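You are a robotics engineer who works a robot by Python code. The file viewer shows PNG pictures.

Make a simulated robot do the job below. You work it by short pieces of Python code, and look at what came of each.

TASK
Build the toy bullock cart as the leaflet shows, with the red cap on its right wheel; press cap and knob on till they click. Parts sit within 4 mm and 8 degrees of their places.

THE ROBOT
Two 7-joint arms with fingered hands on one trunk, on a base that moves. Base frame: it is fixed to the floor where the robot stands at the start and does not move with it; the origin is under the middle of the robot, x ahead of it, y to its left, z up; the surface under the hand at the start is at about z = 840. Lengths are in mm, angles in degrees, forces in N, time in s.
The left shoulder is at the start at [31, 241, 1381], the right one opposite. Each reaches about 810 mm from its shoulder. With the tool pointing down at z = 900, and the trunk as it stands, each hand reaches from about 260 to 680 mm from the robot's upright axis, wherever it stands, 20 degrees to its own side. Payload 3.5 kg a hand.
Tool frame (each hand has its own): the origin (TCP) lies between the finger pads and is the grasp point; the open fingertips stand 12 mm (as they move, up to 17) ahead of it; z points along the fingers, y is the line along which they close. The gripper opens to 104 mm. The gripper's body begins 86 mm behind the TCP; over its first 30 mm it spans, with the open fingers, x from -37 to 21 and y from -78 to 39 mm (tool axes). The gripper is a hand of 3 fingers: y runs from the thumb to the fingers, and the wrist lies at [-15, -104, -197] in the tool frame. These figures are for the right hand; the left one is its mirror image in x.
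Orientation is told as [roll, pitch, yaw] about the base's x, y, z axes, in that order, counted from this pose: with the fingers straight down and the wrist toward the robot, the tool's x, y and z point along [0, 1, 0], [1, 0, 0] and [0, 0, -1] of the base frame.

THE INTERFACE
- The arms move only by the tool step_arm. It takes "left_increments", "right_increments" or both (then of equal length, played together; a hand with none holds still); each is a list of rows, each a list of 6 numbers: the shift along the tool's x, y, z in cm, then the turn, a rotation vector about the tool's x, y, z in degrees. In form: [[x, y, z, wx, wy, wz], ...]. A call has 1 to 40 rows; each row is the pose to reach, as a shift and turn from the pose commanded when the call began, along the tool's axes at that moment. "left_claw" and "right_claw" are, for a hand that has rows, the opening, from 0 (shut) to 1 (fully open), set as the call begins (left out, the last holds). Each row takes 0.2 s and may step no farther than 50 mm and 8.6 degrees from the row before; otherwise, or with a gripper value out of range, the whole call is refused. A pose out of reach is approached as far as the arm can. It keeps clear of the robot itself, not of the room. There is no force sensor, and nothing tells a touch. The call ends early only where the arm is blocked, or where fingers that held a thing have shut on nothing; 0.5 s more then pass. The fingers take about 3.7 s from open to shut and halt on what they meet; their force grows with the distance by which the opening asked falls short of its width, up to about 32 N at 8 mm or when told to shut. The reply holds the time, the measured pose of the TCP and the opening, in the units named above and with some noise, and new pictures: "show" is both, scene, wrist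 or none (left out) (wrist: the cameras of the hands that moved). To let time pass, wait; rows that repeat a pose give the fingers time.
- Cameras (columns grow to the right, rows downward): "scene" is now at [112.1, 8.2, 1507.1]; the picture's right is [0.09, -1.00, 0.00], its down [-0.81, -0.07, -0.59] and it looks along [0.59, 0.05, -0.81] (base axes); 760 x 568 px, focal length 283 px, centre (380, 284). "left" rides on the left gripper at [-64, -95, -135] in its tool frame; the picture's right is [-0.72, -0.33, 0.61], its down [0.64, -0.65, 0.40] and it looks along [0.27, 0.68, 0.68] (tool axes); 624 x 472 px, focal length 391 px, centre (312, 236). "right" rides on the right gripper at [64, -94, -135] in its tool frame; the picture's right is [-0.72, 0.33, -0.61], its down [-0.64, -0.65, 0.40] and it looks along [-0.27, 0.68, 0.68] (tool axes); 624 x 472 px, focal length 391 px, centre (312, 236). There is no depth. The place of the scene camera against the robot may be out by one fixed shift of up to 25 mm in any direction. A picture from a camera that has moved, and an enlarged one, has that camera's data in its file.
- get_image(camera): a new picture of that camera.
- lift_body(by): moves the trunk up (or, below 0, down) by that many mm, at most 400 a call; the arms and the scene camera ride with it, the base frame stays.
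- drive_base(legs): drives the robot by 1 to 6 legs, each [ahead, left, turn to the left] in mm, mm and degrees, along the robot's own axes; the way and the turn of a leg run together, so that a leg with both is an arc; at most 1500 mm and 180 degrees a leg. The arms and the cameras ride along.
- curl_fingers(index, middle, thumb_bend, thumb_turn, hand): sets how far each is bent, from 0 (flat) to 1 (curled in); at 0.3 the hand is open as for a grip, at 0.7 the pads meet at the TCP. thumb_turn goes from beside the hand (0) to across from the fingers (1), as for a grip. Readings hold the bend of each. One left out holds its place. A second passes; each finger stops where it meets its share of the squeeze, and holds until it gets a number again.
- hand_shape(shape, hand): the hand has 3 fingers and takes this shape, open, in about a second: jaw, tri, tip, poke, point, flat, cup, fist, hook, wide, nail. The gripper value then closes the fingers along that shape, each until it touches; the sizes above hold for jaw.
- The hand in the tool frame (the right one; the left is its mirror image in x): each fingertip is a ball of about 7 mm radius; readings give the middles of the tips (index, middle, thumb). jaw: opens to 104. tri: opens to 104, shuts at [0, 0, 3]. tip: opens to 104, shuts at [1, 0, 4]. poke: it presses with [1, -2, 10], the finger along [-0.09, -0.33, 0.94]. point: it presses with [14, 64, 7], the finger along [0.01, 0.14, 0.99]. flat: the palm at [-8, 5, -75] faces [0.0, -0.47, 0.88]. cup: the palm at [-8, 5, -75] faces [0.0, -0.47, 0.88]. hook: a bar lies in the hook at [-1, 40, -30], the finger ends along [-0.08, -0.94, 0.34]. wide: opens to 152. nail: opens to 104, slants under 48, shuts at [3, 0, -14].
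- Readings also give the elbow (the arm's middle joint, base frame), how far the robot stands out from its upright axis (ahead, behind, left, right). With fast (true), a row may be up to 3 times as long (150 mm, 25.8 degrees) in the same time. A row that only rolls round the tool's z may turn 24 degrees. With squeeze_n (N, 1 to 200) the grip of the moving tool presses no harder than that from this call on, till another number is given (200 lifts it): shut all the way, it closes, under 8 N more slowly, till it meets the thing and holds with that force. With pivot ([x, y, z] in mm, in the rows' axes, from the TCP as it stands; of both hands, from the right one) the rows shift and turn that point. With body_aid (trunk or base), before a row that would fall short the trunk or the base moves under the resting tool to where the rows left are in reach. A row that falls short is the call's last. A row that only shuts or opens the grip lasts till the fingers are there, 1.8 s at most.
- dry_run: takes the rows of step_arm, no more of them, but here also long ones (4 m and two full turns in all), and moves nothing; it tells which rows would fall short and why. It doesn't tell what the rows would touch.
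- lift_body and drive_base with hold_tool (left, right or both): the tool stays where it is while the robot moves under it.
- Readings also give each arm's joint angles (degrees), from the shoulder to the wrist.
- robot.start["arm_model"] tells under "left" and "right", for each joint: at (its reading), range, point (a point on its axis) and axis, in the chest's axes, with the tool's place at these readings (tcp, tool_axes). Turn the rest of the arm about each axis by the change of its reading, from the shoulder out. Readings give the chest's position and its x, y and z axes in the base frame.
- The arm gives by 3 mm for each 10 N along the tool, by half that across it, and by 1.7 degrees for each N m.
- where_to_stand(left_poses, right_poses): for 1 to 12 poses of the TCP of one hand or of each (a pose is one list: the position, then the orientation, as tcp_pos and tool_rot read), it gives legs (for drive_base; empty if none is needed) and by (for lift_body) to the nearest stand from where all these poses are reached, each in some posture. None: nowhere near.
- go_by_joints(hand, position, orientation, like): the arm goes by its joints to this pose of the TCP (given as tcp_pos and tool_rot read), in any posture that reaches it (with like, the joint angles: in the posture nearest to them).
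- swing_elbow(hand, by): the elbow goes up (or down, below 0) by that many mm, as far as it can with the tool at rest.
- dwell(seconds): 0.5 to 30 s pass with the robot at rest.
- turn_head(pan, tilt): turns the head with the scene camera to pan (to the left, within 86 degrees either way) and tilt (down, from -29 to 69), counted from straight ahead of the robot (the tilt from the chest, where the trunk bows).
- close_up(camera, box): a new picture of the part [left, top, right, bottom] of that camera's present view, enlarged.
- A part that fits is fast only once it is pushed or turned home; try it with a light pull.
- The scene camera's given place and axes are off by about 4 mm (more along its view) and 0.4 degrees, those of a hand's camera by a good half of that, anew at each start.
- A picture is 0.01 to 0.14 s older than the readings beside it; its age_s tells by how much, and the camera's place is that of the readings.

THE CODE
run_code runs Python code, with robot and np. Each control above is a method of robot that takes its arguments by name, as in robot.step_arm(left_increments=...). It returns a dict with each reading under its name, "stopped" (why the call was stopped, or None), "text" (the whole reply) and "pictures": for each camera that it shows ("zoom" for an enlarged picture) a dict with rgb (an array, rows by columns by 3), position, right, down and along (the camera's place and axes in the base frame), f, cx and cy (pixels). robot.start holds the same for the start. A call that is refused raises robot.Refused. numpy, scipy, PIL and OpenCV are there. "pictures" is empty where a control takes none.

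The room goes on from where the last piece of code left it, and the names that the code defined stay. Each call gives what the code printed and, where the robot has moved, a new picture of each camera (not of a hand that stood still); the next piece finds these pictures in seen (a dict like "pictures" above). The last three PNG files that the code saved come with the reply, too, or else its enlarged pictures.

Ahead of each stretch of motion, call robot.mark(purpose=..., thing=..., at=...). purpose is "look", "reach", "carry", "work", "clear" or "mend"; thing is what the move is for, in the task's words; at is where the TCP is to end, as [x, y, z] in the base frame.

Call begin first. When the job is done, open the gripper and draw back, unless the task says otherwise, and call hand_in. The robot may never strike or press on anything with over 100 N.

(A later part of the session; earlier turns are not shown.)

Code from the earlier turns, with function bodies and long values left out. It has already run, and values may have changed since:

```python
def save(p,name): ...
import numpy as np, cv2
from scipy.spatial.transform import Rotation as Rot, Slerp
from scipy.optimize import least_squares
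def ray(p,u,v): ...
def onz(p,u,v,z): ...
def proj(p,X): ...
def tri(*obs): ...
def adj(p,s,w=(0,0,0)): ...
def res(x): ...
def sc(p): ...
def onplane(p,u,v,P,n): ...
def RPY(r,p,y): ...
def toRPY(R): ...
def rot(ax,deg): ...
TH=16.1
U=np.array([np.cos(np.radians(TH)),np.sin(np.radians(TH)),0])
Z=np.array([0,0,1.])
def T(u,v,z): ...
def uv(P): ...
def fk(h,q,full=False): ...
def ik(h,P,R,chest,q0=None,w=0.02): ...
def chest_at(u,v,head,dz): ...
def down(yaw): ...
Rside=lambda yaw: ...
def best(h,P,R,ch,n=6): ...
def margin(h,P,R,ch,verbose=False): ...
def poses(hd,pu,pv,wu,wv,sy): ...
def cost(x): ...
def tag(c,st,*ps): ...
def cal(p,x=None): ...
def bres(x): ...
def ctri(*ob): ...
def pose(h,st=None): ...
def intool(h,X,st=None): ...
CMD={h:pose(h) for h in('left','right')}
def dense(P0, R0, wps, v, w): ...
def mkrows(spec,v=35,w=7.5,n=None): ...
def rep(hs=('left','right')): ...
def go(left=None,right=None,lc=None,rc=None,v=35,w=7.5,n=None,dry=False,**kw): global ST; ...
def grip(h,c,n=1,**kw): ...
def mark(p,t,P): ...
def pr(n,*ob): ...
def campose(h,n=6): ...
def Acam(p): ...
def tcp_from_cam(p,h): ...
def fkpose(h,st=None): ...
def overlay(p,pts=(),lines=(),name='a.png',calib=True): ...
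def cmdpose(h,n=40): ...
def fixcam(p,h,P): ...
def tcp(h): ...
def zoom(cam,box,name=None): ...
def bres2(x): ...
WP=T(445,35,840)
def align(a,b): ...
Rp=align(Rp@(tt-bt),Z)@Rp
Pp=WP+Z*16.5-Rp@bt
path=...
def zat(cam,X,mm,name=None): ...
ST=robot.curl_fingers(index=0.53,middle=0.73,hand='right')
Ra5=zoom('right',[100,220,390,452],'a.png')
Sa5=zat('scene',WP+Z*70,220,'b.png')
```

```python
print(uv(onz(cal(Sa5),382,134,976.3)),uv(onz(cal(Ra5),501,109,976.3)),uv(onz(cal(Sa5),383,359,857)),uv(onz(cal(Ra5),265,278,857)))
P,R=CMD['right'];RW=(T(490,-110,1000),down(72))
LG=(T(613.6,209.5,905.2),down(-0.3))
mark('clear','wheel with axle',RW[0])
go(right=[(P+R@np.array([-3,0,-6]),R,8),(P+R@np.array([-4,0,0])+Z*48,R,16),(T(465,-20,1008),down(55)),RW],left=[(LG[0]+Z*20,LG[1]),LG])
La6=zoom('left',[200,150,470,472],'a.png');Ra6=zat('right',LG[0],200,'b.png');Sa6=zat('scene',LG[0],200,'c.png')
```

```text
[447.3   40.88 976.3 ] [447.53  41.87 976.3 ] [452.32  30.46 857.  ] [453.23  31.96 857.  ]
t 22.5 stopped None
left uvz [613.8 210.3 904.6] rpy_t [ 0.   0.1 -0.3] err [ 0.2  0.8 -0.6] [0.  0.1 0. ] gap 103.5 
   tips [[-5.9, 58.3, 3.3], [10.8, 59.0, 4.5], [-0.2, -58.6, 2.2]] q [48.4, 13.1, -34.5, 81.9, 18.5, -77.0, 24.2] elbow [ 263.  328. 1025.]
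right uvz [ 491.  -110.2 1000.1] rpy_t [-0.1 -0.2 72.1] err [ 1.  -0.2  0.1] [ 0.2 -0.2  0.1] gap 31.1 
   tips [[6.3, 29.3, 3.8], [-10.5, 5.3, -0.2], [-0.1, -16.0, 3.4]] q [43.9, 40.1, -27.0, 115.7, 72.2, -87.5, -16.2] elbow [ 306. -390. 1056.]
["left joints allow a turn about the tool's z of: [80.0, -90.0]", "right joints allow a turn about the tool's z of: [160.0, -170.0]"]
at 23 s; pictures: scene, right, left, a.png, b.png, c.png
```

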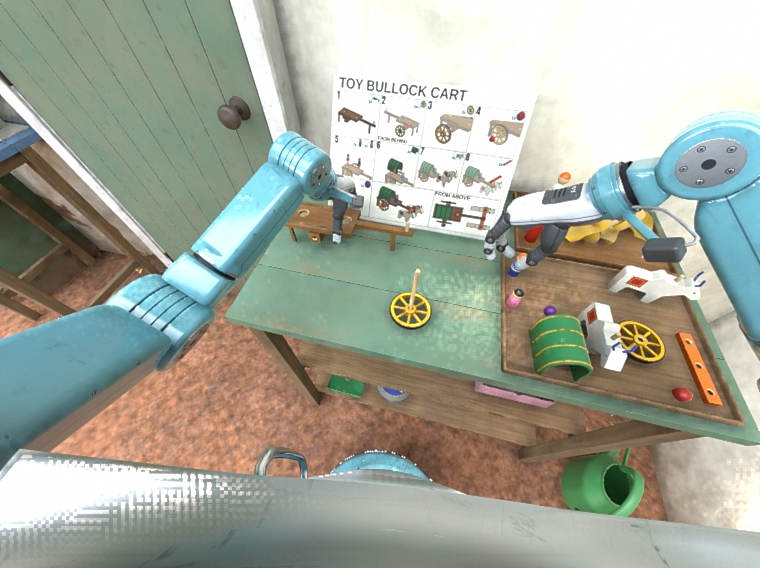

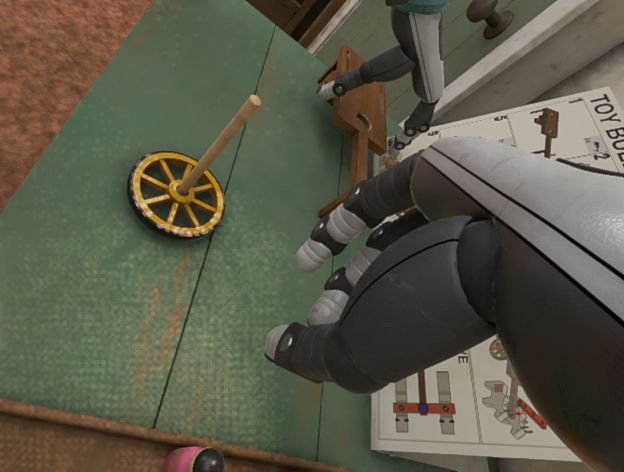

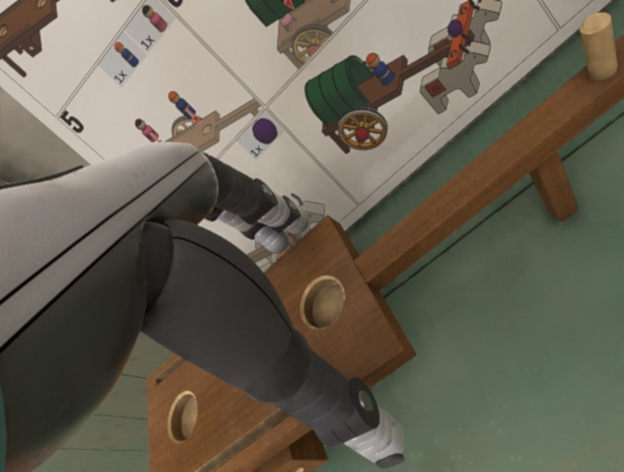

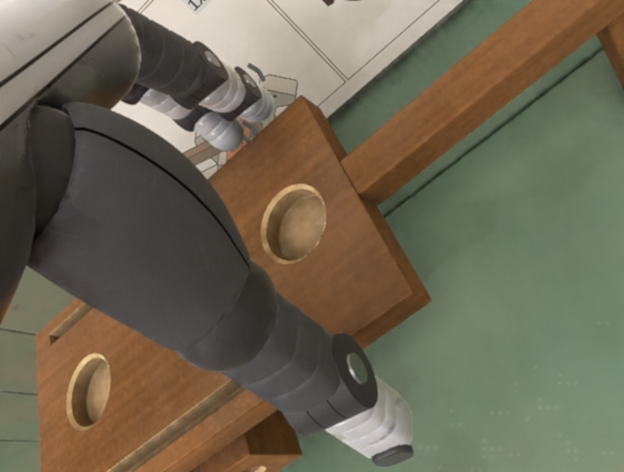

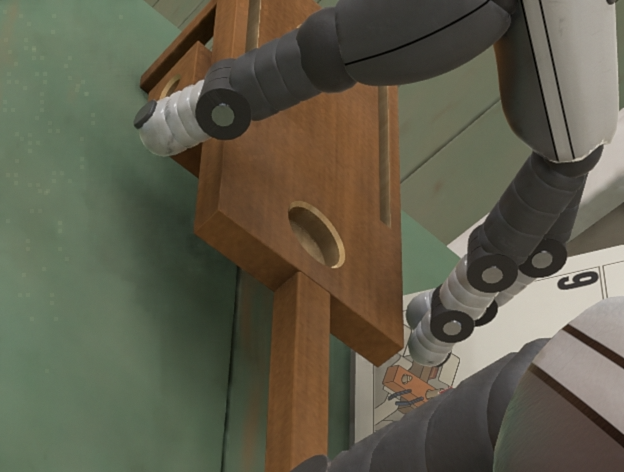

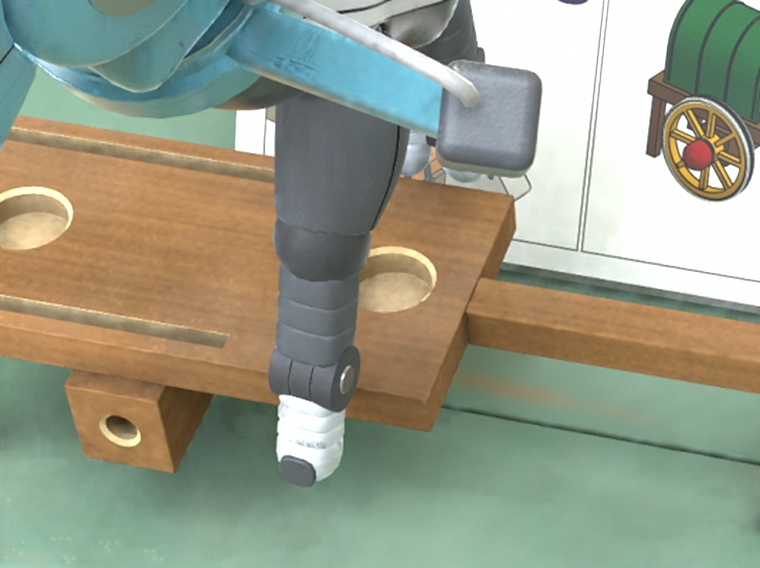

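```python
pr('thumb',(Ra6,160,133),(Sa6,309,452));pr('dFRb',(Ra6,194,231),(Sa6,431,430),(La6,431,299));pr('dFRt',(Ra6,217,209),(Sa6,428,402),(La6,413,293));pr('dFLt',(Ra6,404,345),(Sa6,514,197),(La6,303,96));pr('fh',(Ra6,316.5,235),(Sa6,388,279),(La6,293.5,223.5))
pr('index',(Ra6,429,347),(La6,257,110))
P,R=CMD['left'];print([uv(P+R@np.array(t)) for t in ST['left_fingertips']])
Rw7=zat('right',T(450,32,920),200,'a.png');Sw7=zat('scene',T(450,32,910),200,'b.png')
```

```text
thumb base [473.5 355.  901.7] uvz [553.4 209.7 901.7] [0.9, 0.9]
dFRb base [499.3 336.  897. ] uvz [572.9 184.3 897. ] [0.8, 0.3, 0.5]
dFRt base [499.  335.9 907.6] uvz [572.6 184.3 907.6] [0.6, 0.4, 0.5]
dFLt base [574.2 356.1 908.9] uvz [650.4 182.9 908.9] [0.0, 0.3, 0.3]
fh base [531.5 368.6 907.6] uvz [612.9 206.7 907.6] [0.4, 0.5, 0.2]
index base [588.4 382.5 900.2] uvz [671.3 204.3 900.2] [0.8, 0.8]
[array([671.87, 203.29, 901.9 ]), array([672.66, 219.99, 900.7 ]), array([555.  , 209.61, 903.  ])]
at 23 s; pictures: a.png, b.png
```

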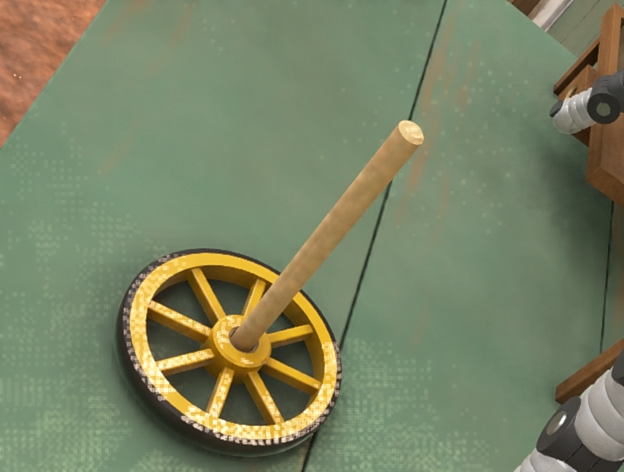

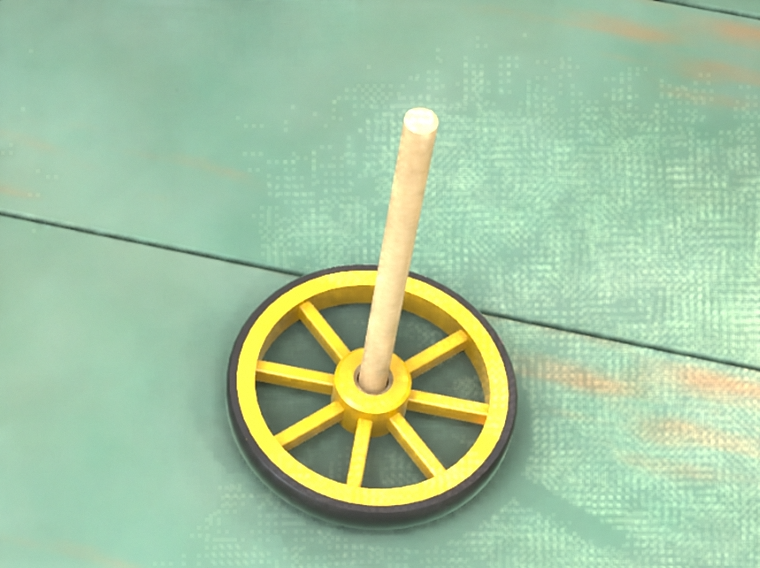

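```python
top=pr('top',(Rw7,411,132),(Sw7,421,120));base=pr('base',(Rw7,243,339),(Sw7,373,380))
def box(x0,x1,y0,y1,z0,z1):
    c=[[x,y,z] for x in(x0,x1) for y in(y0,y1) for z in(z0,z1)]
    return [np.array([c[i],c[j]],float) for i in range(8) for j in range(i+1,8) if bin(i^j).count('1')==1]
def circ(c,a,b,r,n=32): t=np.linspace(0,2*np.pi,n+1)[:,None];return np.array(c)+r*(np.cos(t)*np.array(a)+np.sin(t)*np.array(b))
ex,ey,ez=np.eye(3)
CART=box(-70,85.5,-39.5,39.5,15.3,26.3)+box(-13,13,-45.7,45.7,-11.5,15.3)+box(85.5,214.5,-7,7,15.3,26.3)+box(166.5,175.5,-4.5,4.5,-41.5,15.3)+box(-66,-58,-36,-28,-41.5,15.3)+box(-66,-58,28,36,-41.5,15.3)+[circ([0,s*45.7,0],ex,ez,5.7) for s in(-1,1)]+[circ([x,0,26.3],ex,ey,13) for x in(62.5,-38)]+[np.array([[200.5,0,26.3],[200.5,0,49.5]])]
def place(M,P,R): return [L@R.T+P for L in M]
Rc0=rot(Z,TH+269.7);Pc0=T(613.5,269.3,881.3)
P,R=CMD['left'];CinL=(R.T@(Pc0-P),R.T@Rc0)
Rs=Rside(90);Rc=Rs@CinL[1];print(Rc.T@U,Rc.T@Z)
Ps=np.r_[top[:2],top[2]+45.7+16]-Rs@CinL[0];print(uv(Ps))
mid=Slerp([0,1],Rot.from_matrix([R,Rs]))
Lp=[(P+T(-4,0,30),R,20),(T(570,190,1005),mid(0.22).as_matrix()),(T(525,125,1050),mid(0.72).as_matrix()),(Ps+T(0,10,10),Rs),(Ps,Rs,15)]
def sweep(h,wps,inh,M,n=30):
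    s,Pp_,Rr=dense(*CMD[h],wps,35,7.5);sl=Slerp(s,Rr)
    pts=np.concatenate([np.linspace(L[0],L[1],12) if len(L)==2 else L for L in M])
    for t in np.linspace(0,s[-1],n):
        p=np.array([np.interp(t,s,Pp_[:,i]) for i in range(3)]);r=sl(t).as_matrix();X=(pts@inh[1].T+inh[0])@r.T+p
        yield p,r,X
for p,r,X in sweep('left',Lp,CinL,CART,16):
    leaf=((692+(X[:,2]-844)*0.55-X@U)*.88).min();dax=np.hypot(np.linalg.norm(X[:,:2]-top[:2],axis=1),np.maximum(0,X[:,2]-top[2])).min()
    print(uv(p).round(),'z',X[:,2].min().round(),'leaf',leaf.round(),'axle',dax.round(),'rhand',np.linalg.norm(X-CMD['right'][0],axis=1).min().round())
go(left=Lp,dry=True);
```

```text
top base [426.9 153.5 977. ] uvz [452.7  29.1 977. ] [0.3, 0.3]
base base [426.6 153.6 857.3] uvz [452.4  29.3 857.3] [0.0, 0.0]
[ 1. -0.  0.] [-0. -1.  0.]
[ 512.5    53.   1038.26]
[614. 210. 905.] z 840.0 leaf 35.0 axle 155.0 rhand 221.0
[610. 210. 930.] z 864.0 leaf 50.0 axle 152.0 rhand 211.0
[599. 204. 954.] z 878.0 leaf 78.0 axle 150.0 rhand 198.0
[585. 197. 978.] z 890.0 leaf 108.0 axle 144.0 rhand 191.0
[ 571.  191. 1003.] z 904.0 leaf 137.0 axle 136.0 rhand 193.0
[ 564.  181. 1011.] z 906.0 leaf 149.0 axle 134.0 rhand 189.0
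[ 557.  171. 1018.] z 909.0 leaf 152.0 axle 136.0 rhand 182.0
[ 550.  161. 1025.] z 915.0 leaf 150.0 axle 137.0 rhand 179.0
[ 543.  151. 1032.] z 924.0 leaf 147.0 axle 123.0 rhand 179.0
[ 536.  141. 1039.] z 936.0 leaf 144.0 axle 114.0 rhand 180.0
[ 529.  131. 1046.] z 950.0 leaf 142.0 axle 104.0 rhand 183.0
[ 524.  118. 1050.] z 965.0 leaf 137.0 axle 87.0 rhand 183.0
[ 520.  101. 1049.] z 978.0 leaf 129.0 axle 62.0 rhand 181.0
[ 517.   84. 1049.] z 992.0 leaf 123.0 axle 36.0 rhand 169.0
[ 513.   67. 1048.] z 1001.0 leaf 118.0 axle 25.0 rhand 145.0
[ 512.   53. 1038.] z 993.0 leaf 113.0 axle 17.0 rhand 130.0
20 rows: every row is in reach
left fingertips at the last pose, as now bent (base frame): [[485.0, 192.0, 980.0], [469.0, 186.0, 979.0], [479.0, 191.0, 1097.0]]
at 23 s; pictures: scene
```

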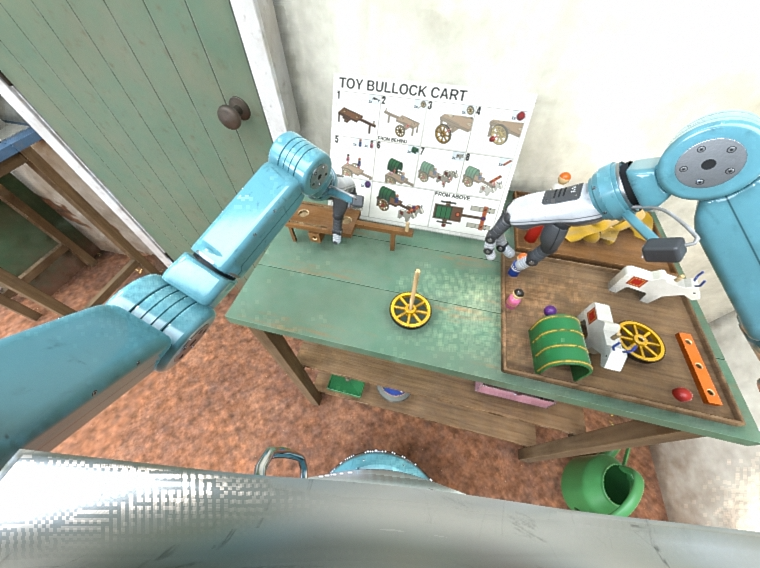

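```python
mark('reach','cart body',LG[0])
grip('left',0,squeeze_n=200)
mark('carry','cart body',Ps)
go(left=Lp[:1])
La7=zoom('left',[200,150,470,472],'a.png');Ra7=zat('right',CMD['left'][0],200,'b.png')
```

```text
t 24.3 stopped None
left uvz [613.7 210.2 905. ] rpy_t [ 0.   0.2 -0.3] err [ 0.1  0.7 -0.2] [0.  0.2 0. ] gap 73.3 
   tips [[-5.4, 43.5, 4.3], [12.0, 45.1, 4.2], [0.1, -43.6, 3.0]] q [48.5, 13.1, -34.5, 81.9, 18.6, -77.1, 24.1] elbow [ 263.  328. 1025.]
["left joints allow a turn about the tool's z of: [80.0, -90.0]"]
t 25.3 stopped None
left uvz [609.4 209.6 935.3] rpy_t [-0.1  0.1 -0.3] err [-0.2  0.1  0.1] [-0.1  0.1  0. ] gap 73.1 
   tips [[-5.1, 44.7, 3.7], [12.0, 45.1, 4.2], [-1.4, -42.9, 2.9]] q [50.2, 13.4, -33.6, 85.7, 19.5, -82.1, 24.5] elbow [ 263.  330. 1032.]
["left joints allow a turn about the tool's z of: [80.0, -90.0]"]
at 25 s; pictures: scene, left, a.png, b.png
```

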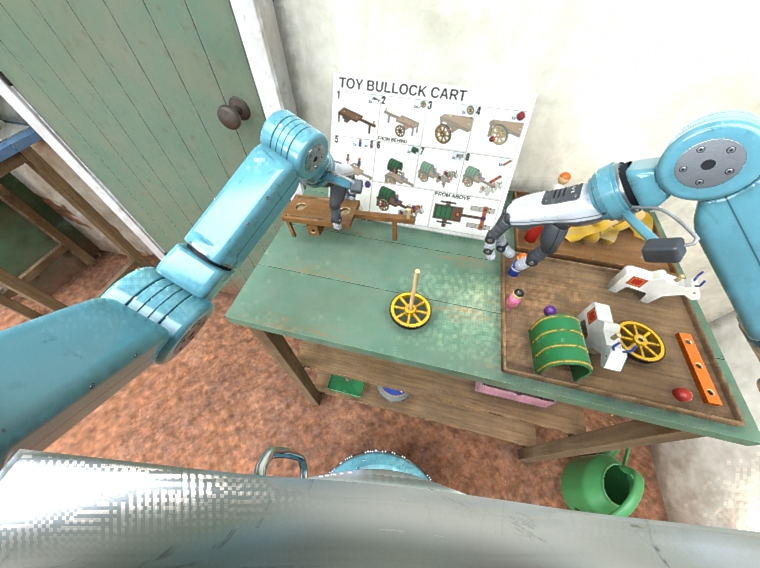

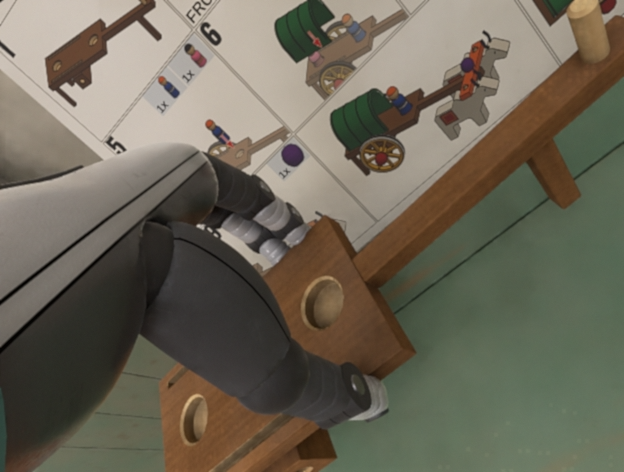

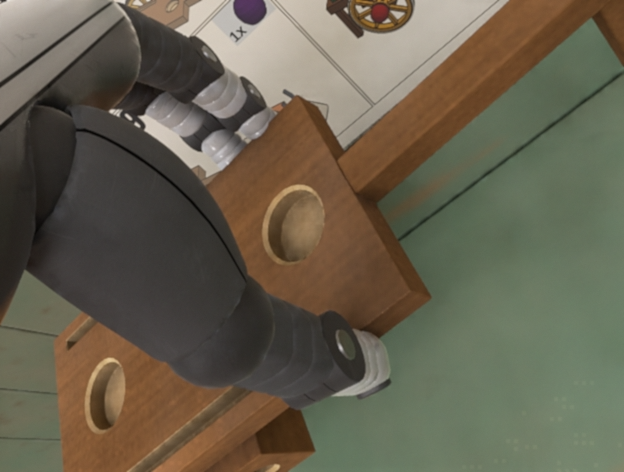

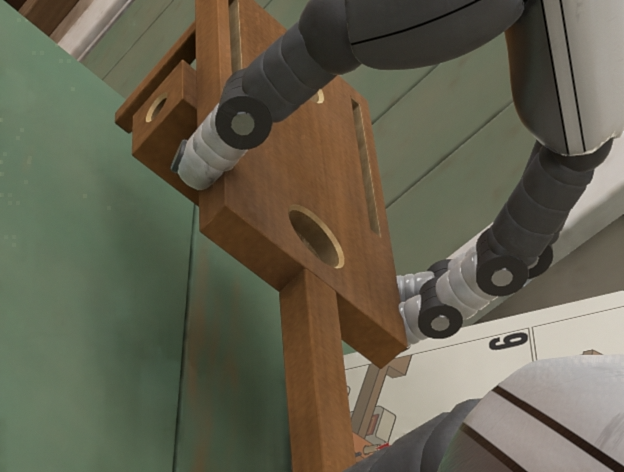

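```python
KP=dict(fh=[62.5,0,26.3],rh=[-38,0,26.3],dFLt=[85.5,39.3,26.3],dFRt=[85.5,-39.3,26.3],dFRb=[85.5,-39.3,15.3],dFLb=[85.5,39.3,15.3],dRRt=[-70,-39.3,26.3],dRRb=[-70,-39.3,15.3],dRLt=[-70,39.3,26.3],dRLb=[-70,39.3,15.3],holeR=[0,-45.5,0],holeL=[0,45.5,0],
 bFR=[12.8,-45.5,-11.5],bRR=[-12.8,-45.5,-11.5],bFL=[12.8,45.5,-11.5],bRL=[-12.8,45.5,-11.5],peg=[200.3,0,49.3],pegbase=[200.3,0,26.3])
def fitpose(obs,P,R,kp=None):
    kp=KP if kp is None else kp;rs=[(ray(cal(p),u,v),np.array(kp[k] if isinstance(k,str) else k,float)) for k,p,u,v in obs]
    def f(x):
        Rr=Rot.from_rotvec(x[3:]/100).as_matrix()@R;out=[]
        for (o,d),m in rs: X=P+x[:3]+Rr@m-o;out+=list(X-d*(X@d))
        return np.r_[out,x*0.003]
    s=least_squares(f,np.zeros(6));print('res',np.linalg.norm(s.fun[:-6].reshape(-1,3),axis=1).round(1))
    return P+s.x[:3],Rot.from_rotvec(s.x[3:]/100).as_matrix()@R
P,R=tcp('left'),CMD['left'][1]
Pc,Rc=fitpose([('fh',La7,293.5,225),('rh',La7,105,395),('dFLt',La7,299,95),('dFRt',La7,411,291),('dFRb',La7,431,296),('fh',Ra7,316.5,236.5),('holeR',Ra7,157,110),('dFRt',Ra7,226,206),('dFRb',Ra7,200,231),('dFLt',Ra7,408,346),('dFLb',Ra7,381,368)],P+R@CinL[0],R@CinL[1])
print(uv(Pc),Rot.from_matrix(Rc0.T@Rc).as_rotvec(degrees=True))
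CinL=(R.T@(Pc-P),R.T@Rc)
Rs=Rside(88);Rs=align(Rs@CinL[1]@ey,-Z)@Rs
Ps=np.r_[top[:2],top[2]+45.7+16]-Rs@CinL[0];print(uv(Ps))
mid=Slerp([0,1],Rot.from_matrix([R,Rs]))
Lp=[(T(575,192,1015),mid(0.22).as_matrix()),(T(525,128,1055),mid(0.74).as_matrix()),(Ps+T(0,10,10),Rs),(Ps,Rs,15)]
for p,r,X in sweep('left',Lp,CinL,CART,10):
    leaf=((692+(X[:,2]-844)*0.55-X@U)*.88).min();dax=np.hypot(np.linalg.norm(X[:,:2]-top[:2],axis=1),np.maximum(0,X[:,2]-top[2])).min()
    print(uv(p).round(),'z',X[:,2].min().round(),'leaf',leaf.round(),'axle',dax.round())
```

```text
res [0.4 0.5 0.4 0.3 0.6 0.1 0.4 0.3 0.7 0.1 0.4]
[610.29 267.66 906.28] [ 0.89 -3.91 -0.01]
[ 512.13   56.38 1039.17]
[610. 209. 935.] z 859.0 leaf 47.0 axle 152.0
[591. 200. 978.] z 883.0 leaf 99.0 axle 151.0
[ 574.  190. 1016.] z 907.0 leaf 140.0 axle 143.0
[ 562.  176. 1025.] z 909.0 leaf 154.0 axle 146.0
[ 551.  161. 1034.] z 918.0 leaf 150.0 axle 134.0
[ 540.  147. 1043.] z 935.0 leaf 145.0 axle 118.0
[ 528.  132. 1052.] z 958.0 leaf 141.0 axle 99.0
[ 521.  108. 1053.] z 978.0 leaf 131.0 axle 65.0
[ 515.   80. 1050.] z 997.0 leaf 122.0 axle 29.0
[ 512.   56. 1039.] z 993.0 leaf 113.0 axle 17.0
at 25 s; pictures: none, as the robot has not moved
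```

```python
mark('carry','cart body',Ps)
go(left=Lp)
La8=zoom('left',[200,150,470,472],'a.png');Ra8=zat('right',top+Z*45+U*10,200,'b.png');Sa8=zat('scene',top+Z*45,240,'c.png')
```

```text
t 29.4 stopped None
left uvz [ 512.5   56.2 1039.4] rpy_t [-176.8   89.2  -88.9] err [ 0.3 -0.2  0.2] [ 0.1 -0.  -0.1] gap 69.8 
   tips [[-5.1, 44.7, 3.7], [12.0, 45.1, 4.2], [-0.3, -44.4, 2.3]] q [49.8, 16.1, -30.1, 86.9, 84.3, -90.2, 124.3] elbow [ 261.  346. 1034.]
["left joints allow a turn about the tool's z of: [190.0, -70.0]"]
at 29 s; pictures: scene, left, a.png, b.png, c.png
```

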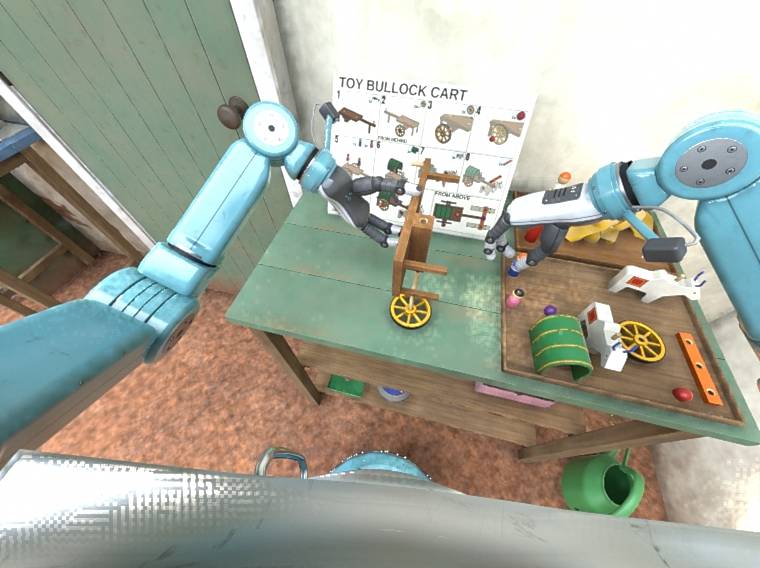

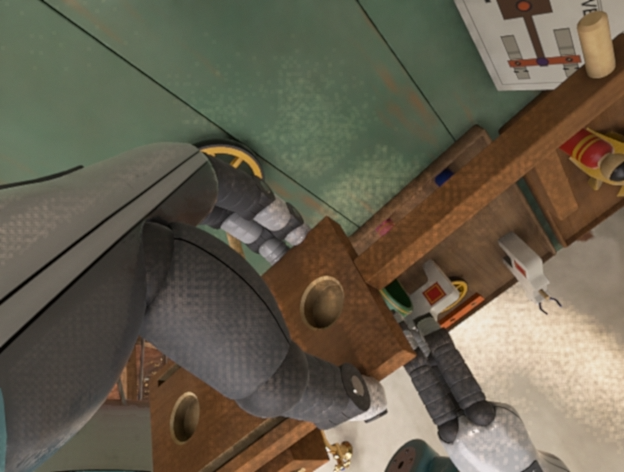

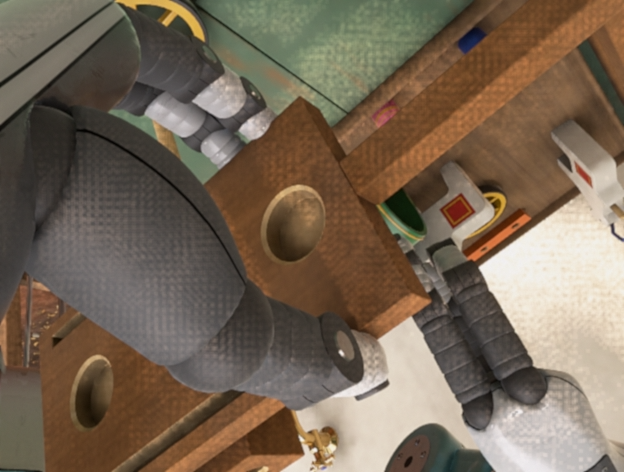

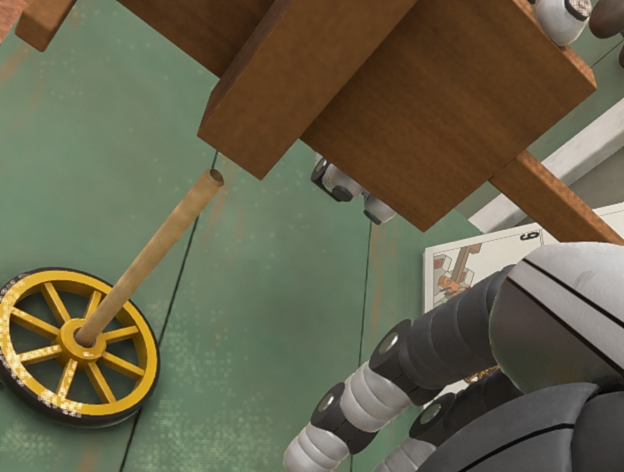

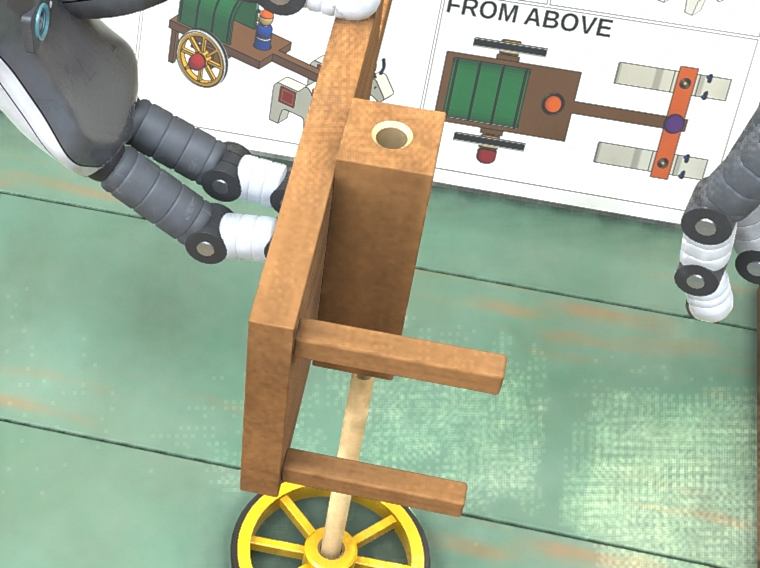

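```python
Rb8=zat('right',top+Z*12,70,'a.png');Sb8=zat('scene',top+Z*55,130,'b.png')
P,R=tcp('left'),CMD['left'][1]
obs=[('fh',La8,293.5,224),('rh',La8,92,391.5),('dFLt',La8,301,97),('dFRt',La8,412,293),('dFRb',La8,431,299),('bRL',Ra8,197,134),('bFL',Ra8,260.5,180),('dFLb',Ra8,423,232),('dFRb',Ra8,597,88),('holeR',Sa8,392,135.5),('bFR',Sa8,445,113),('bRR',Sa8,433,175),('bRL',Sa8,391,379),('dRRt',Sa8,249,321),('dRRb',Sa8,293,329),('dRLt',Sa8,241,489),('dRLb',Sa8,278,496)]
Pc,Rc=fitpose(obs,P+R@CinL[0],R@CinL[1])
print(uv(Pc),'lower hole',uv(Pc+Rc@np.array(KP['holeL'])),'axis',uv(-Rc@ey)*57.3,'head',uv(Rc@ex),'tip',uv(top))
```

```text
res [0.9 2.6 0.5 0.2 0.4 1.2 0.7 0.5 1.1 0.4 1.4 1.1 0.9 0.4 0.3 0.3 0.6]
[ 451.87   32.6  1038.14] lower hole [452.05  32.34 992.64] axis [-0.23  0.33 57.3 ] head [1. 0. 0.] tip [452.7   29.1  976.97]
at 29 s; pictures: a.png, b.png
```

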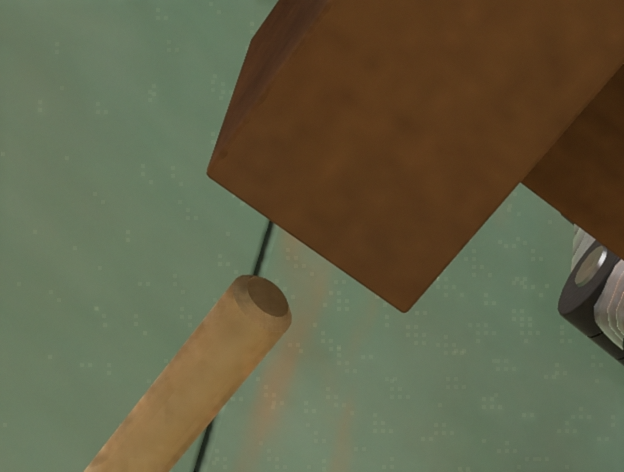

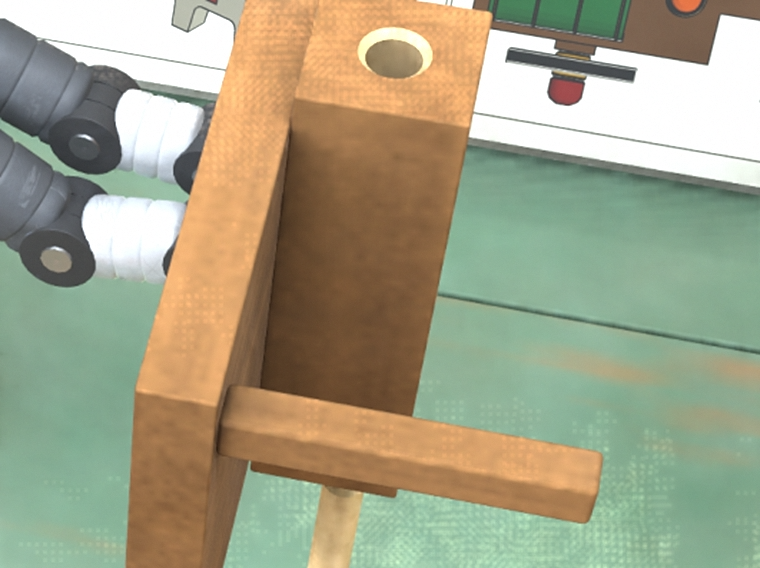

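```python
b1=pr('bRL',(Rb8,207,174),(Sb8,395,497));b2=pr('bRL deck',(Rb8,251,41),(Sb8,252,470));b3=onz(cal(Rb8),405,313,b1[2]);print('bFL',uv(b3))
print('tip',uv(onz(cal(Rb8),267,297,977)))
zt=b1[2]+91
tp_=[onz(cal(Sb8),u,v,zt) for u,v in[(491,13),(469,128),(296,100),(395,52.5)]];print([uv(x) for x in tp_]);print('hole rel',uv(tp_[3]-tp_[1]),'lower hole',uv(b1+tp_[3]-tp_[1]))
print(np.linalg.norm(onz(cal(Sb8),358,49,zt)-onz(cal(Sb8),432,57,zt)),np.linalg.norm(onz(cal(Sb8),366,58,zt-1)-onz(cal(Sb8),423,63,zt-1)))
```

```text
bRL base [416.1 140.5 993.9] uvz [438.7  19.6 993.9] [0.7, 0.7]
bRL deck base [409.2 165.7 993.4] uvz [439.1  45.8 993.4] [0.6, 0.6]
bFL [464.68  20.27 993.86]
tip [454.87  31.41 977.  ]
[array([ 462.99,   19.93, 1084.86]), array([ 436.91,   20.15, 1084.86]), array([ 436.85,   46.23, 1084.86]), array([ 450.66,   33.18, 1084.86])]
hole rel [13.75 13.04  0.  ] lower hole [452.47  32.66 993.86]
11.303352136143712 8.705263538223415
at 29 s; pictures: none, as the robot has not moved
```

```python
def tri2(*ob):
    A=[];b=[]
    for p,u,v in ob:
        o,d=ray(cal(p),u,v);n=np.array([-d[1],d[0]]);n/=np.linalg.norm(n);A.append(n);b.append(n@o[:2])
    return np.r_[np.linalg.lstsq(np.array(A),np.array(b),rcond=None)[0],0]
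ax=tri2((Rb8,267,297),(Sb8,341,497));bc=tri2((Rb8,207,174),(Sb8,395,497));bd=tri2((Rb8,251,41),(Sb8,252,470))
print(uv(ax),uv(bc),uv(bd));pr('base',(Ra8,84,339),(Sa8,331,549))
print(uv(cal(Rb8)['position']),uv(cal(Rw7)['position']),uv(cal(Sb8)['position']),uv(cal(Sw7)['position']),ST['chest position'],ST['chest axes'])
rep()
```

```text
[454.28  29.1    0.  ] [439.17  19.41   0.  ] [439.53  45.66   0.  ]
base base [428.  154.4 856.4] uvz [454.1  29.7 856.4] [0.9, 0.9]
[ 401.79 -177.95 1132.28] [ 400.19 -179.93 1132.53] [ 162.37   26.03 1339.48] [ 162.17   26.09 1339.98] [61.1, 24.4, 1231.3] [[0.9089, 0.4029, -0.1076], [-0.4052, 0.9142, -0.0001], [0.0984, 0.0437, 0.9942]]
left uvz [ 512.5   56.2 1039.4] rpy_t [-176.8   89.2  -88.9] err [ 0.3 -0.2  0.2] [ 0.1 -0.  -0.1] gap 69.8 
   tips [[-5.1, 44.7, 3.7], [12.0, 45.1, 4.2], [-0.3, -44.4, 2.3]] q [49.8, 16.1, -30.1, 86.9, 84.3, -90.2, 124.3] elbow [ 261.  346. 1034.]
right uvz [ 490.6 -110.2 1000. ] rpy_t [-0.3  0.  71.9] err [ 0.6 -0.2  0. ] [-0.1 -0.3 -0.1] gap 31.1 
   tips [[6.3, 29.3, 3.8], [-10.5, 5.3, -0.2], [-0.1, -16.0, 3.4]] q [44.0, 40.1, -27.0, 115.9, 72.1, -87.7, -16.0] elbow [ 307. -388. 1057.]
at 29 s; pictures: none, as the robot has not moved
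```

```python
CHP=np.array([60.7,22.5,1231.6])
def fkpose(h,st=None):
    st=ST if st is None else st
    cp=np.array(st['chest position']);cp=CHP if np.linalg.norm(cp-CHP)<5 else cp
    P,R=fk(h,st[h+'_joint angles']);cR=np.array(st['chest axes']).T;return cR@P+cp,cR@R
P,R=CMD['left'];P1=P+T(1.8,-3.5,0)
mark('work','cart body onto axle',P1-Z*135)
go(left=[(P1-Z*8,R,8),(P1-Z*26,R,6)])
Rb9=zat('right',top-Z*40,220,'a.png');Sb9=zat('scene',top,260,'b.png')
```

```text
t 30.9 stopped None
left uvz [ 513.8   53.2 1011.7] rpy_t [-172.3   89.3  -84.4] err [-0.1  0.3 -1.5] [ 0.2 -0.1 -0.1] gap 69.8 
   tips [[-5.1, 44.7, 3.7], [12.0, 45.1, 4.2], [-0.3, -44.4, 2.3]] q [47.9, 15.5, -31.1, 84.5, 82.9, -88.3, 120.8] elbow [ 256.  342. 1028.]
["left joints allow a turn about the tool's z of: [180.0, -60.0]"]
at 31 s; pictures: scene, left, a.png, b.png
```

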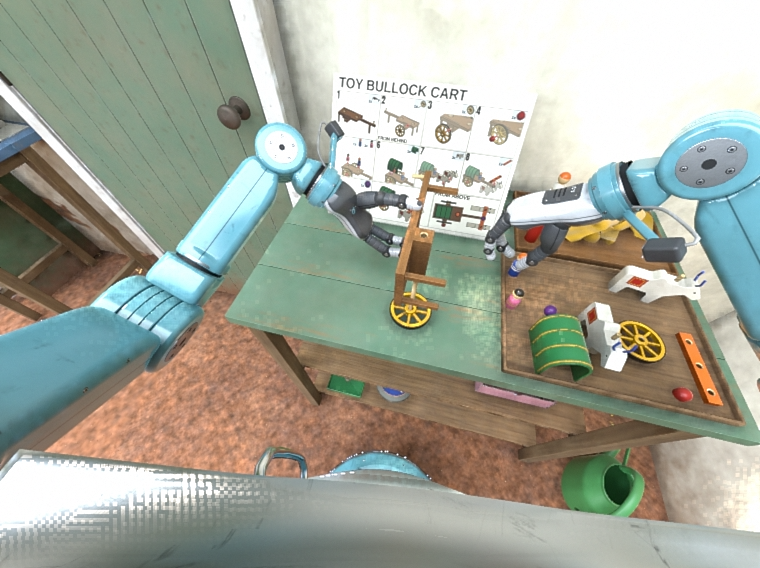

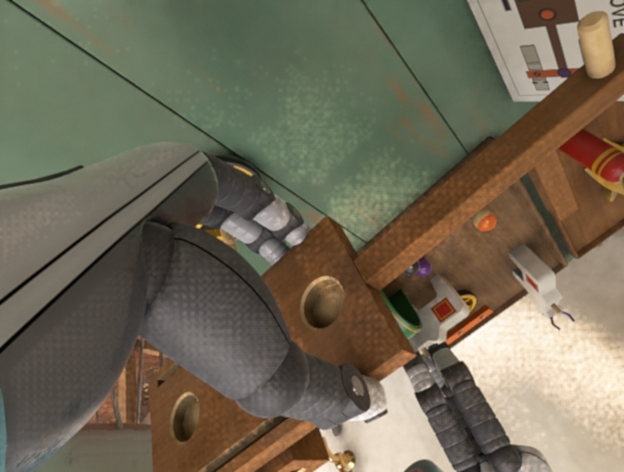

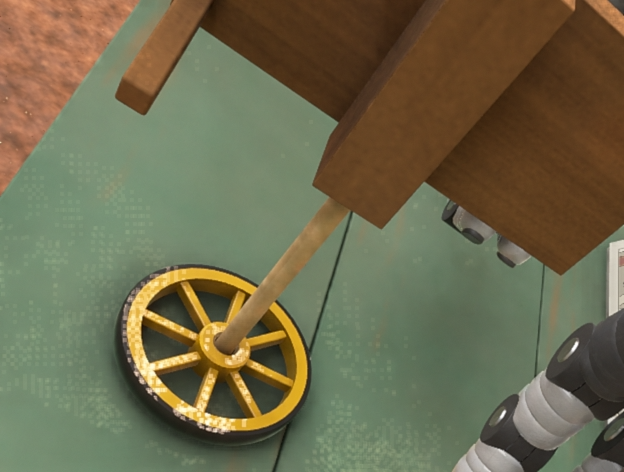

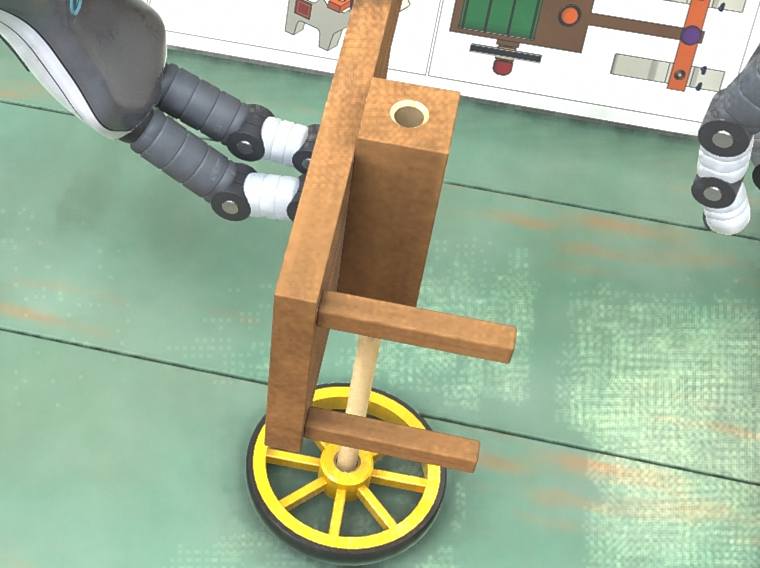

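```python
def shift(p,q,bx):
    a=cv2.cvtColor(p['rgb'],cv2.COLOR_RGB2GRAY);b=cv2.cvtColor(q['rgb'],cv2.COLOR_RGB2GRAY);x0,y0,x1,y1=bx
    m=cv2.matchTemplate(b,a[y0:y1,x0:x1],cv2.TM_CCOEFF_NORMED);_,c,_,l=cv2.minMaxLoc(m);return np.array(l)-[x0,y0],round(c,2)
La9=zoom('left',[200,150,470,472])
go(left=[(P1-Z*75,R,13)])
d,c=shift(La9,zoom('left',[200,150,470,472]),[60,345,125,440]);print(d,c)
if np.abs(d).max()<4:
    go(left=[(P1-Z*120,R,14),(P1-Z*133,R,7)])
Rb9=zat('right',top-Z*60,220,'a.png');Sb9=zat('scene',top-Z*60,240,'b.png')
```

```text
t 32.4 stopped None
left uvz [514.1  53.3 963.2] rpy_t [-174.3   89.3  -86.4] err [ 0.2  0.4 -1. ] [ 0.2 -0.1 -0.1] gap 69.8 
   tips [[-5.1, 44.7, 3.7], [12.0, 45.1, 4.2], [-0.3, -44.4, 2.3]] q [44.5, 14.8, -32.1, 79.5, 81.3, -85.0, 113.8] elbow [ 243.  338. 1008.]
["left joints allow a turn about the tool's z of: [160.0, -50.0]"]
[0 0] 0.98
t 34.1 stopped None
left uvz [514.1  52.5 908. ] rpy_t [-167.9   89.4  -80. ] err [ 0.2 -0.4  1.8] [ 0.3 -0.1 -0.1] gap 70.0 
   tips [[-5.1, 44.7, 3.7], [12.2, 44.6, 4.2], [0.5, -43.7, 3.3]] q [42.0, 13.1, -33.1, 71.3, 80.0, -81.3, 104.9] elbow [ 237.  323. 1005.]
["left joints allow a turn about the tool's z of: [130.0, -40.0]"]
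at 34 s; pictures: scene, left, a.png, b.png
```

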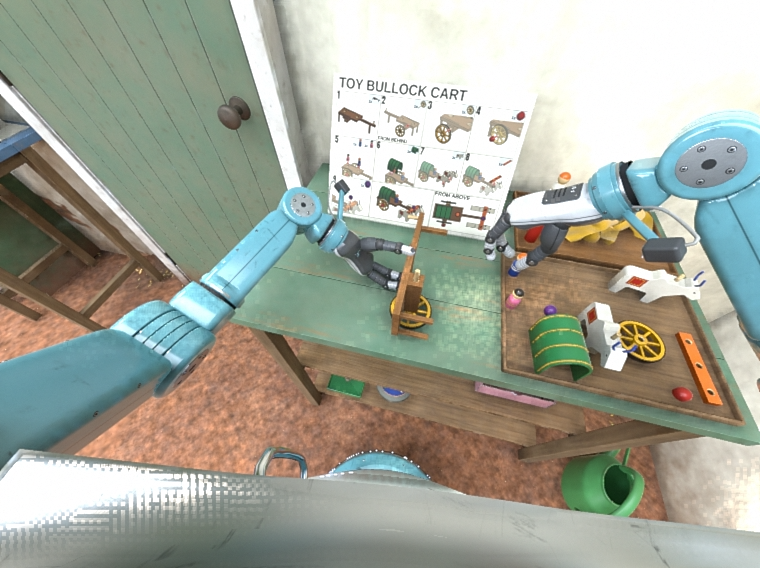

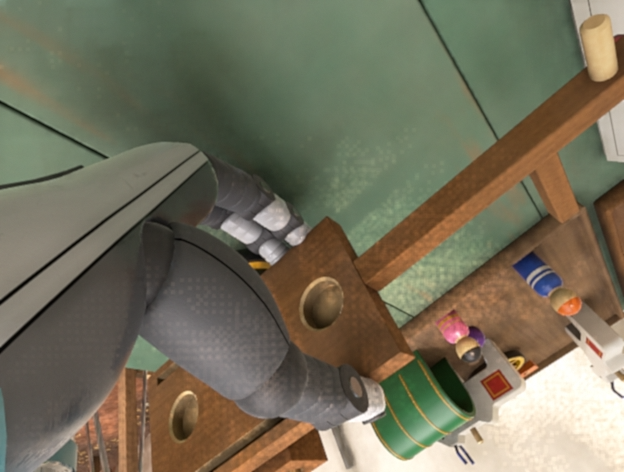

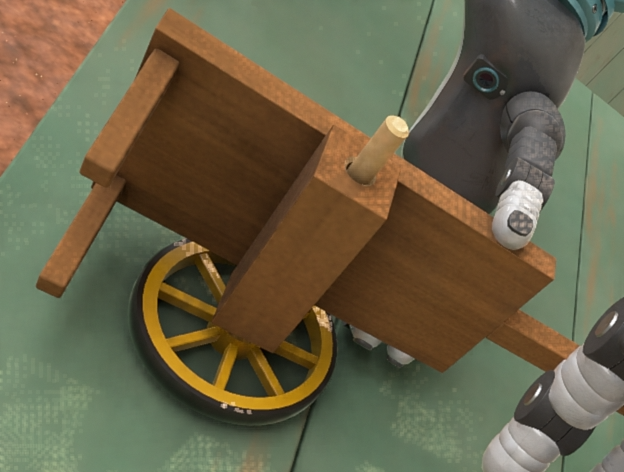

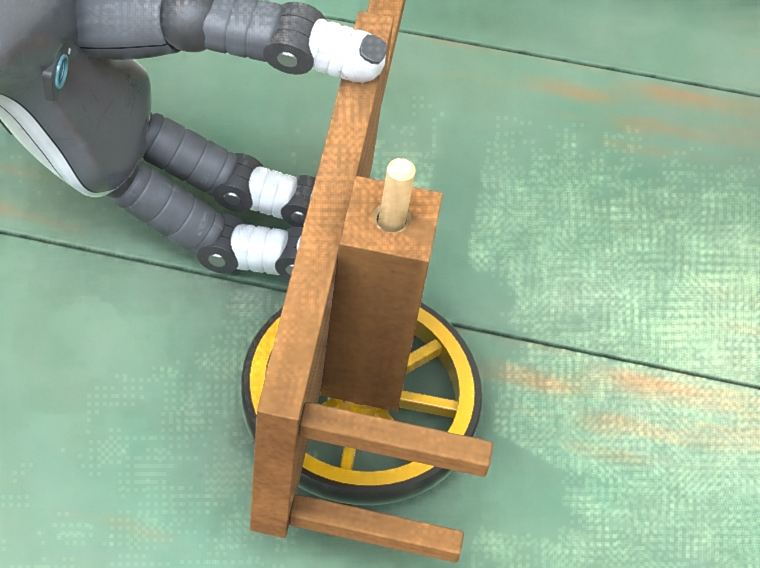

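```python
top=pr('top',(Rb9,397,127),(Sb9,401,168))
pr('bFR',(Rb9,386,220),(Sb9,442,193));pr('bRR',(Rb9,313,177),(Sb9,429,263));pr('bRdeck',(Rb9,332,127),(Sb9,339,245));pr('bRL',(Rb9,213,321),(Sb9,398,411))
pr('dRRb',(Rb9,157,26),(Sb9,300,419));pr('dRRt',(Rb9,168,9),(Sb9,258,411));pr('leg',(Rb9,105,170),(Sb9,492,441));pr('leg',(Rb9,85,160),(Sb9,488,464))
print(shift(La9,zoom('left',[200,150,470,472]),[60,345,125,440]),uv(fkpose('left')[0]),uv(CMD['left'][0]))
zat('right',T(453,29,860),90,'a.png');zat('scene',T(453,29,860),90,'b.png');
```

```text
top base [426.8 153.5 976.3] uvz [452.7  29.1 976.3] [0.1, 0.1]
bFR base [442.1 144.2 953.3] uvz [464.8  16.  953.3] [0.2, 0.2]
bRR base [417.3 137.3 952.7] uvz [439.   16.2 952.7] [0.2, 0.2]
bRdeck base [410.8 163.1 951.5] uvz [439.9  42.8 951.5] [0.0, 0.0]
bRL base [419.2 137.3 863.1] uvz [440.8  15.7 863.1] [0.7, 0.7]
dRRb base [355.9 148.  946.8] uvz [383.   43.5 946.8] [0.5, 0.5]
dRRt base [352.9 159.4 945.3] uvz [383.3  55.3 945.3] [0.2, 0.2]
leg base [378.   98.4 940.9] uvz [390.5 -10.3 940.9] [0.7, 0.7]
leg base [372.3  97.2 939.4] uvz [384.7  -9.8 939.4] [0.0, 0.0]
(array([-1, -2]), 0.95) [514.7   53.05 907.57] [513.93  52.88 906.17]
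at 34 s; pictures: a.png, b.png
```

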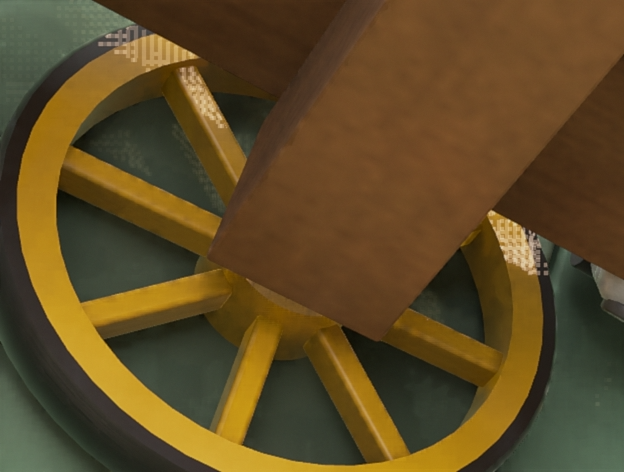

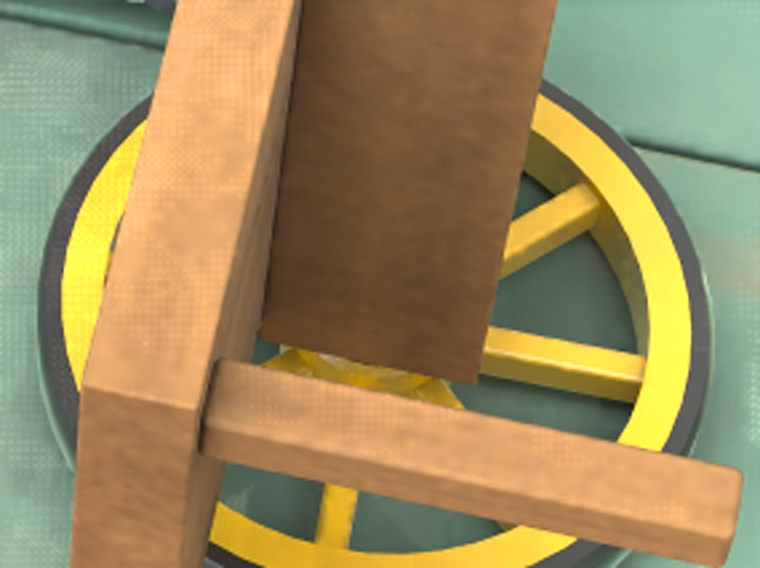

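```python
Sx=zat('scene',T(500,120,900),260,'a.png');Rx=zat('right',T(505,70,865),110,'b.png');Lx=zoom('left',[150,110,350,290],'c.png')
P,R=CMD['left']
for n,(u,v),x in(('mid pip',(217,260),19),('idx pip',(231,200),2),('mid dip',(287,272),19)):
    X=onplane(cal(Sb9),u,v,P+R[:,0]*x,R[:,0]);print(n,uv(X),R.T@(X-P))
X=onplane(cal(Sb9),95,196,P+R[:,0]*25,R[:,0]);print('palm',uv(X),R.T@(X-P))
```

```text
mid pip [496.24  90.09 848.99] [ 19.    56.6  -37.46]
idx pip [513.2   88.88 864.37] [  2.    41.24 -36.6 ]
mid dip [495.31  63.65 851.34] [ 19.    54.66 -10.96]
palm [491.77 134.25 880.62] [ 25.    24.28 -80.94]
at 34 s; pictures: a.png, b.png, c.png
```

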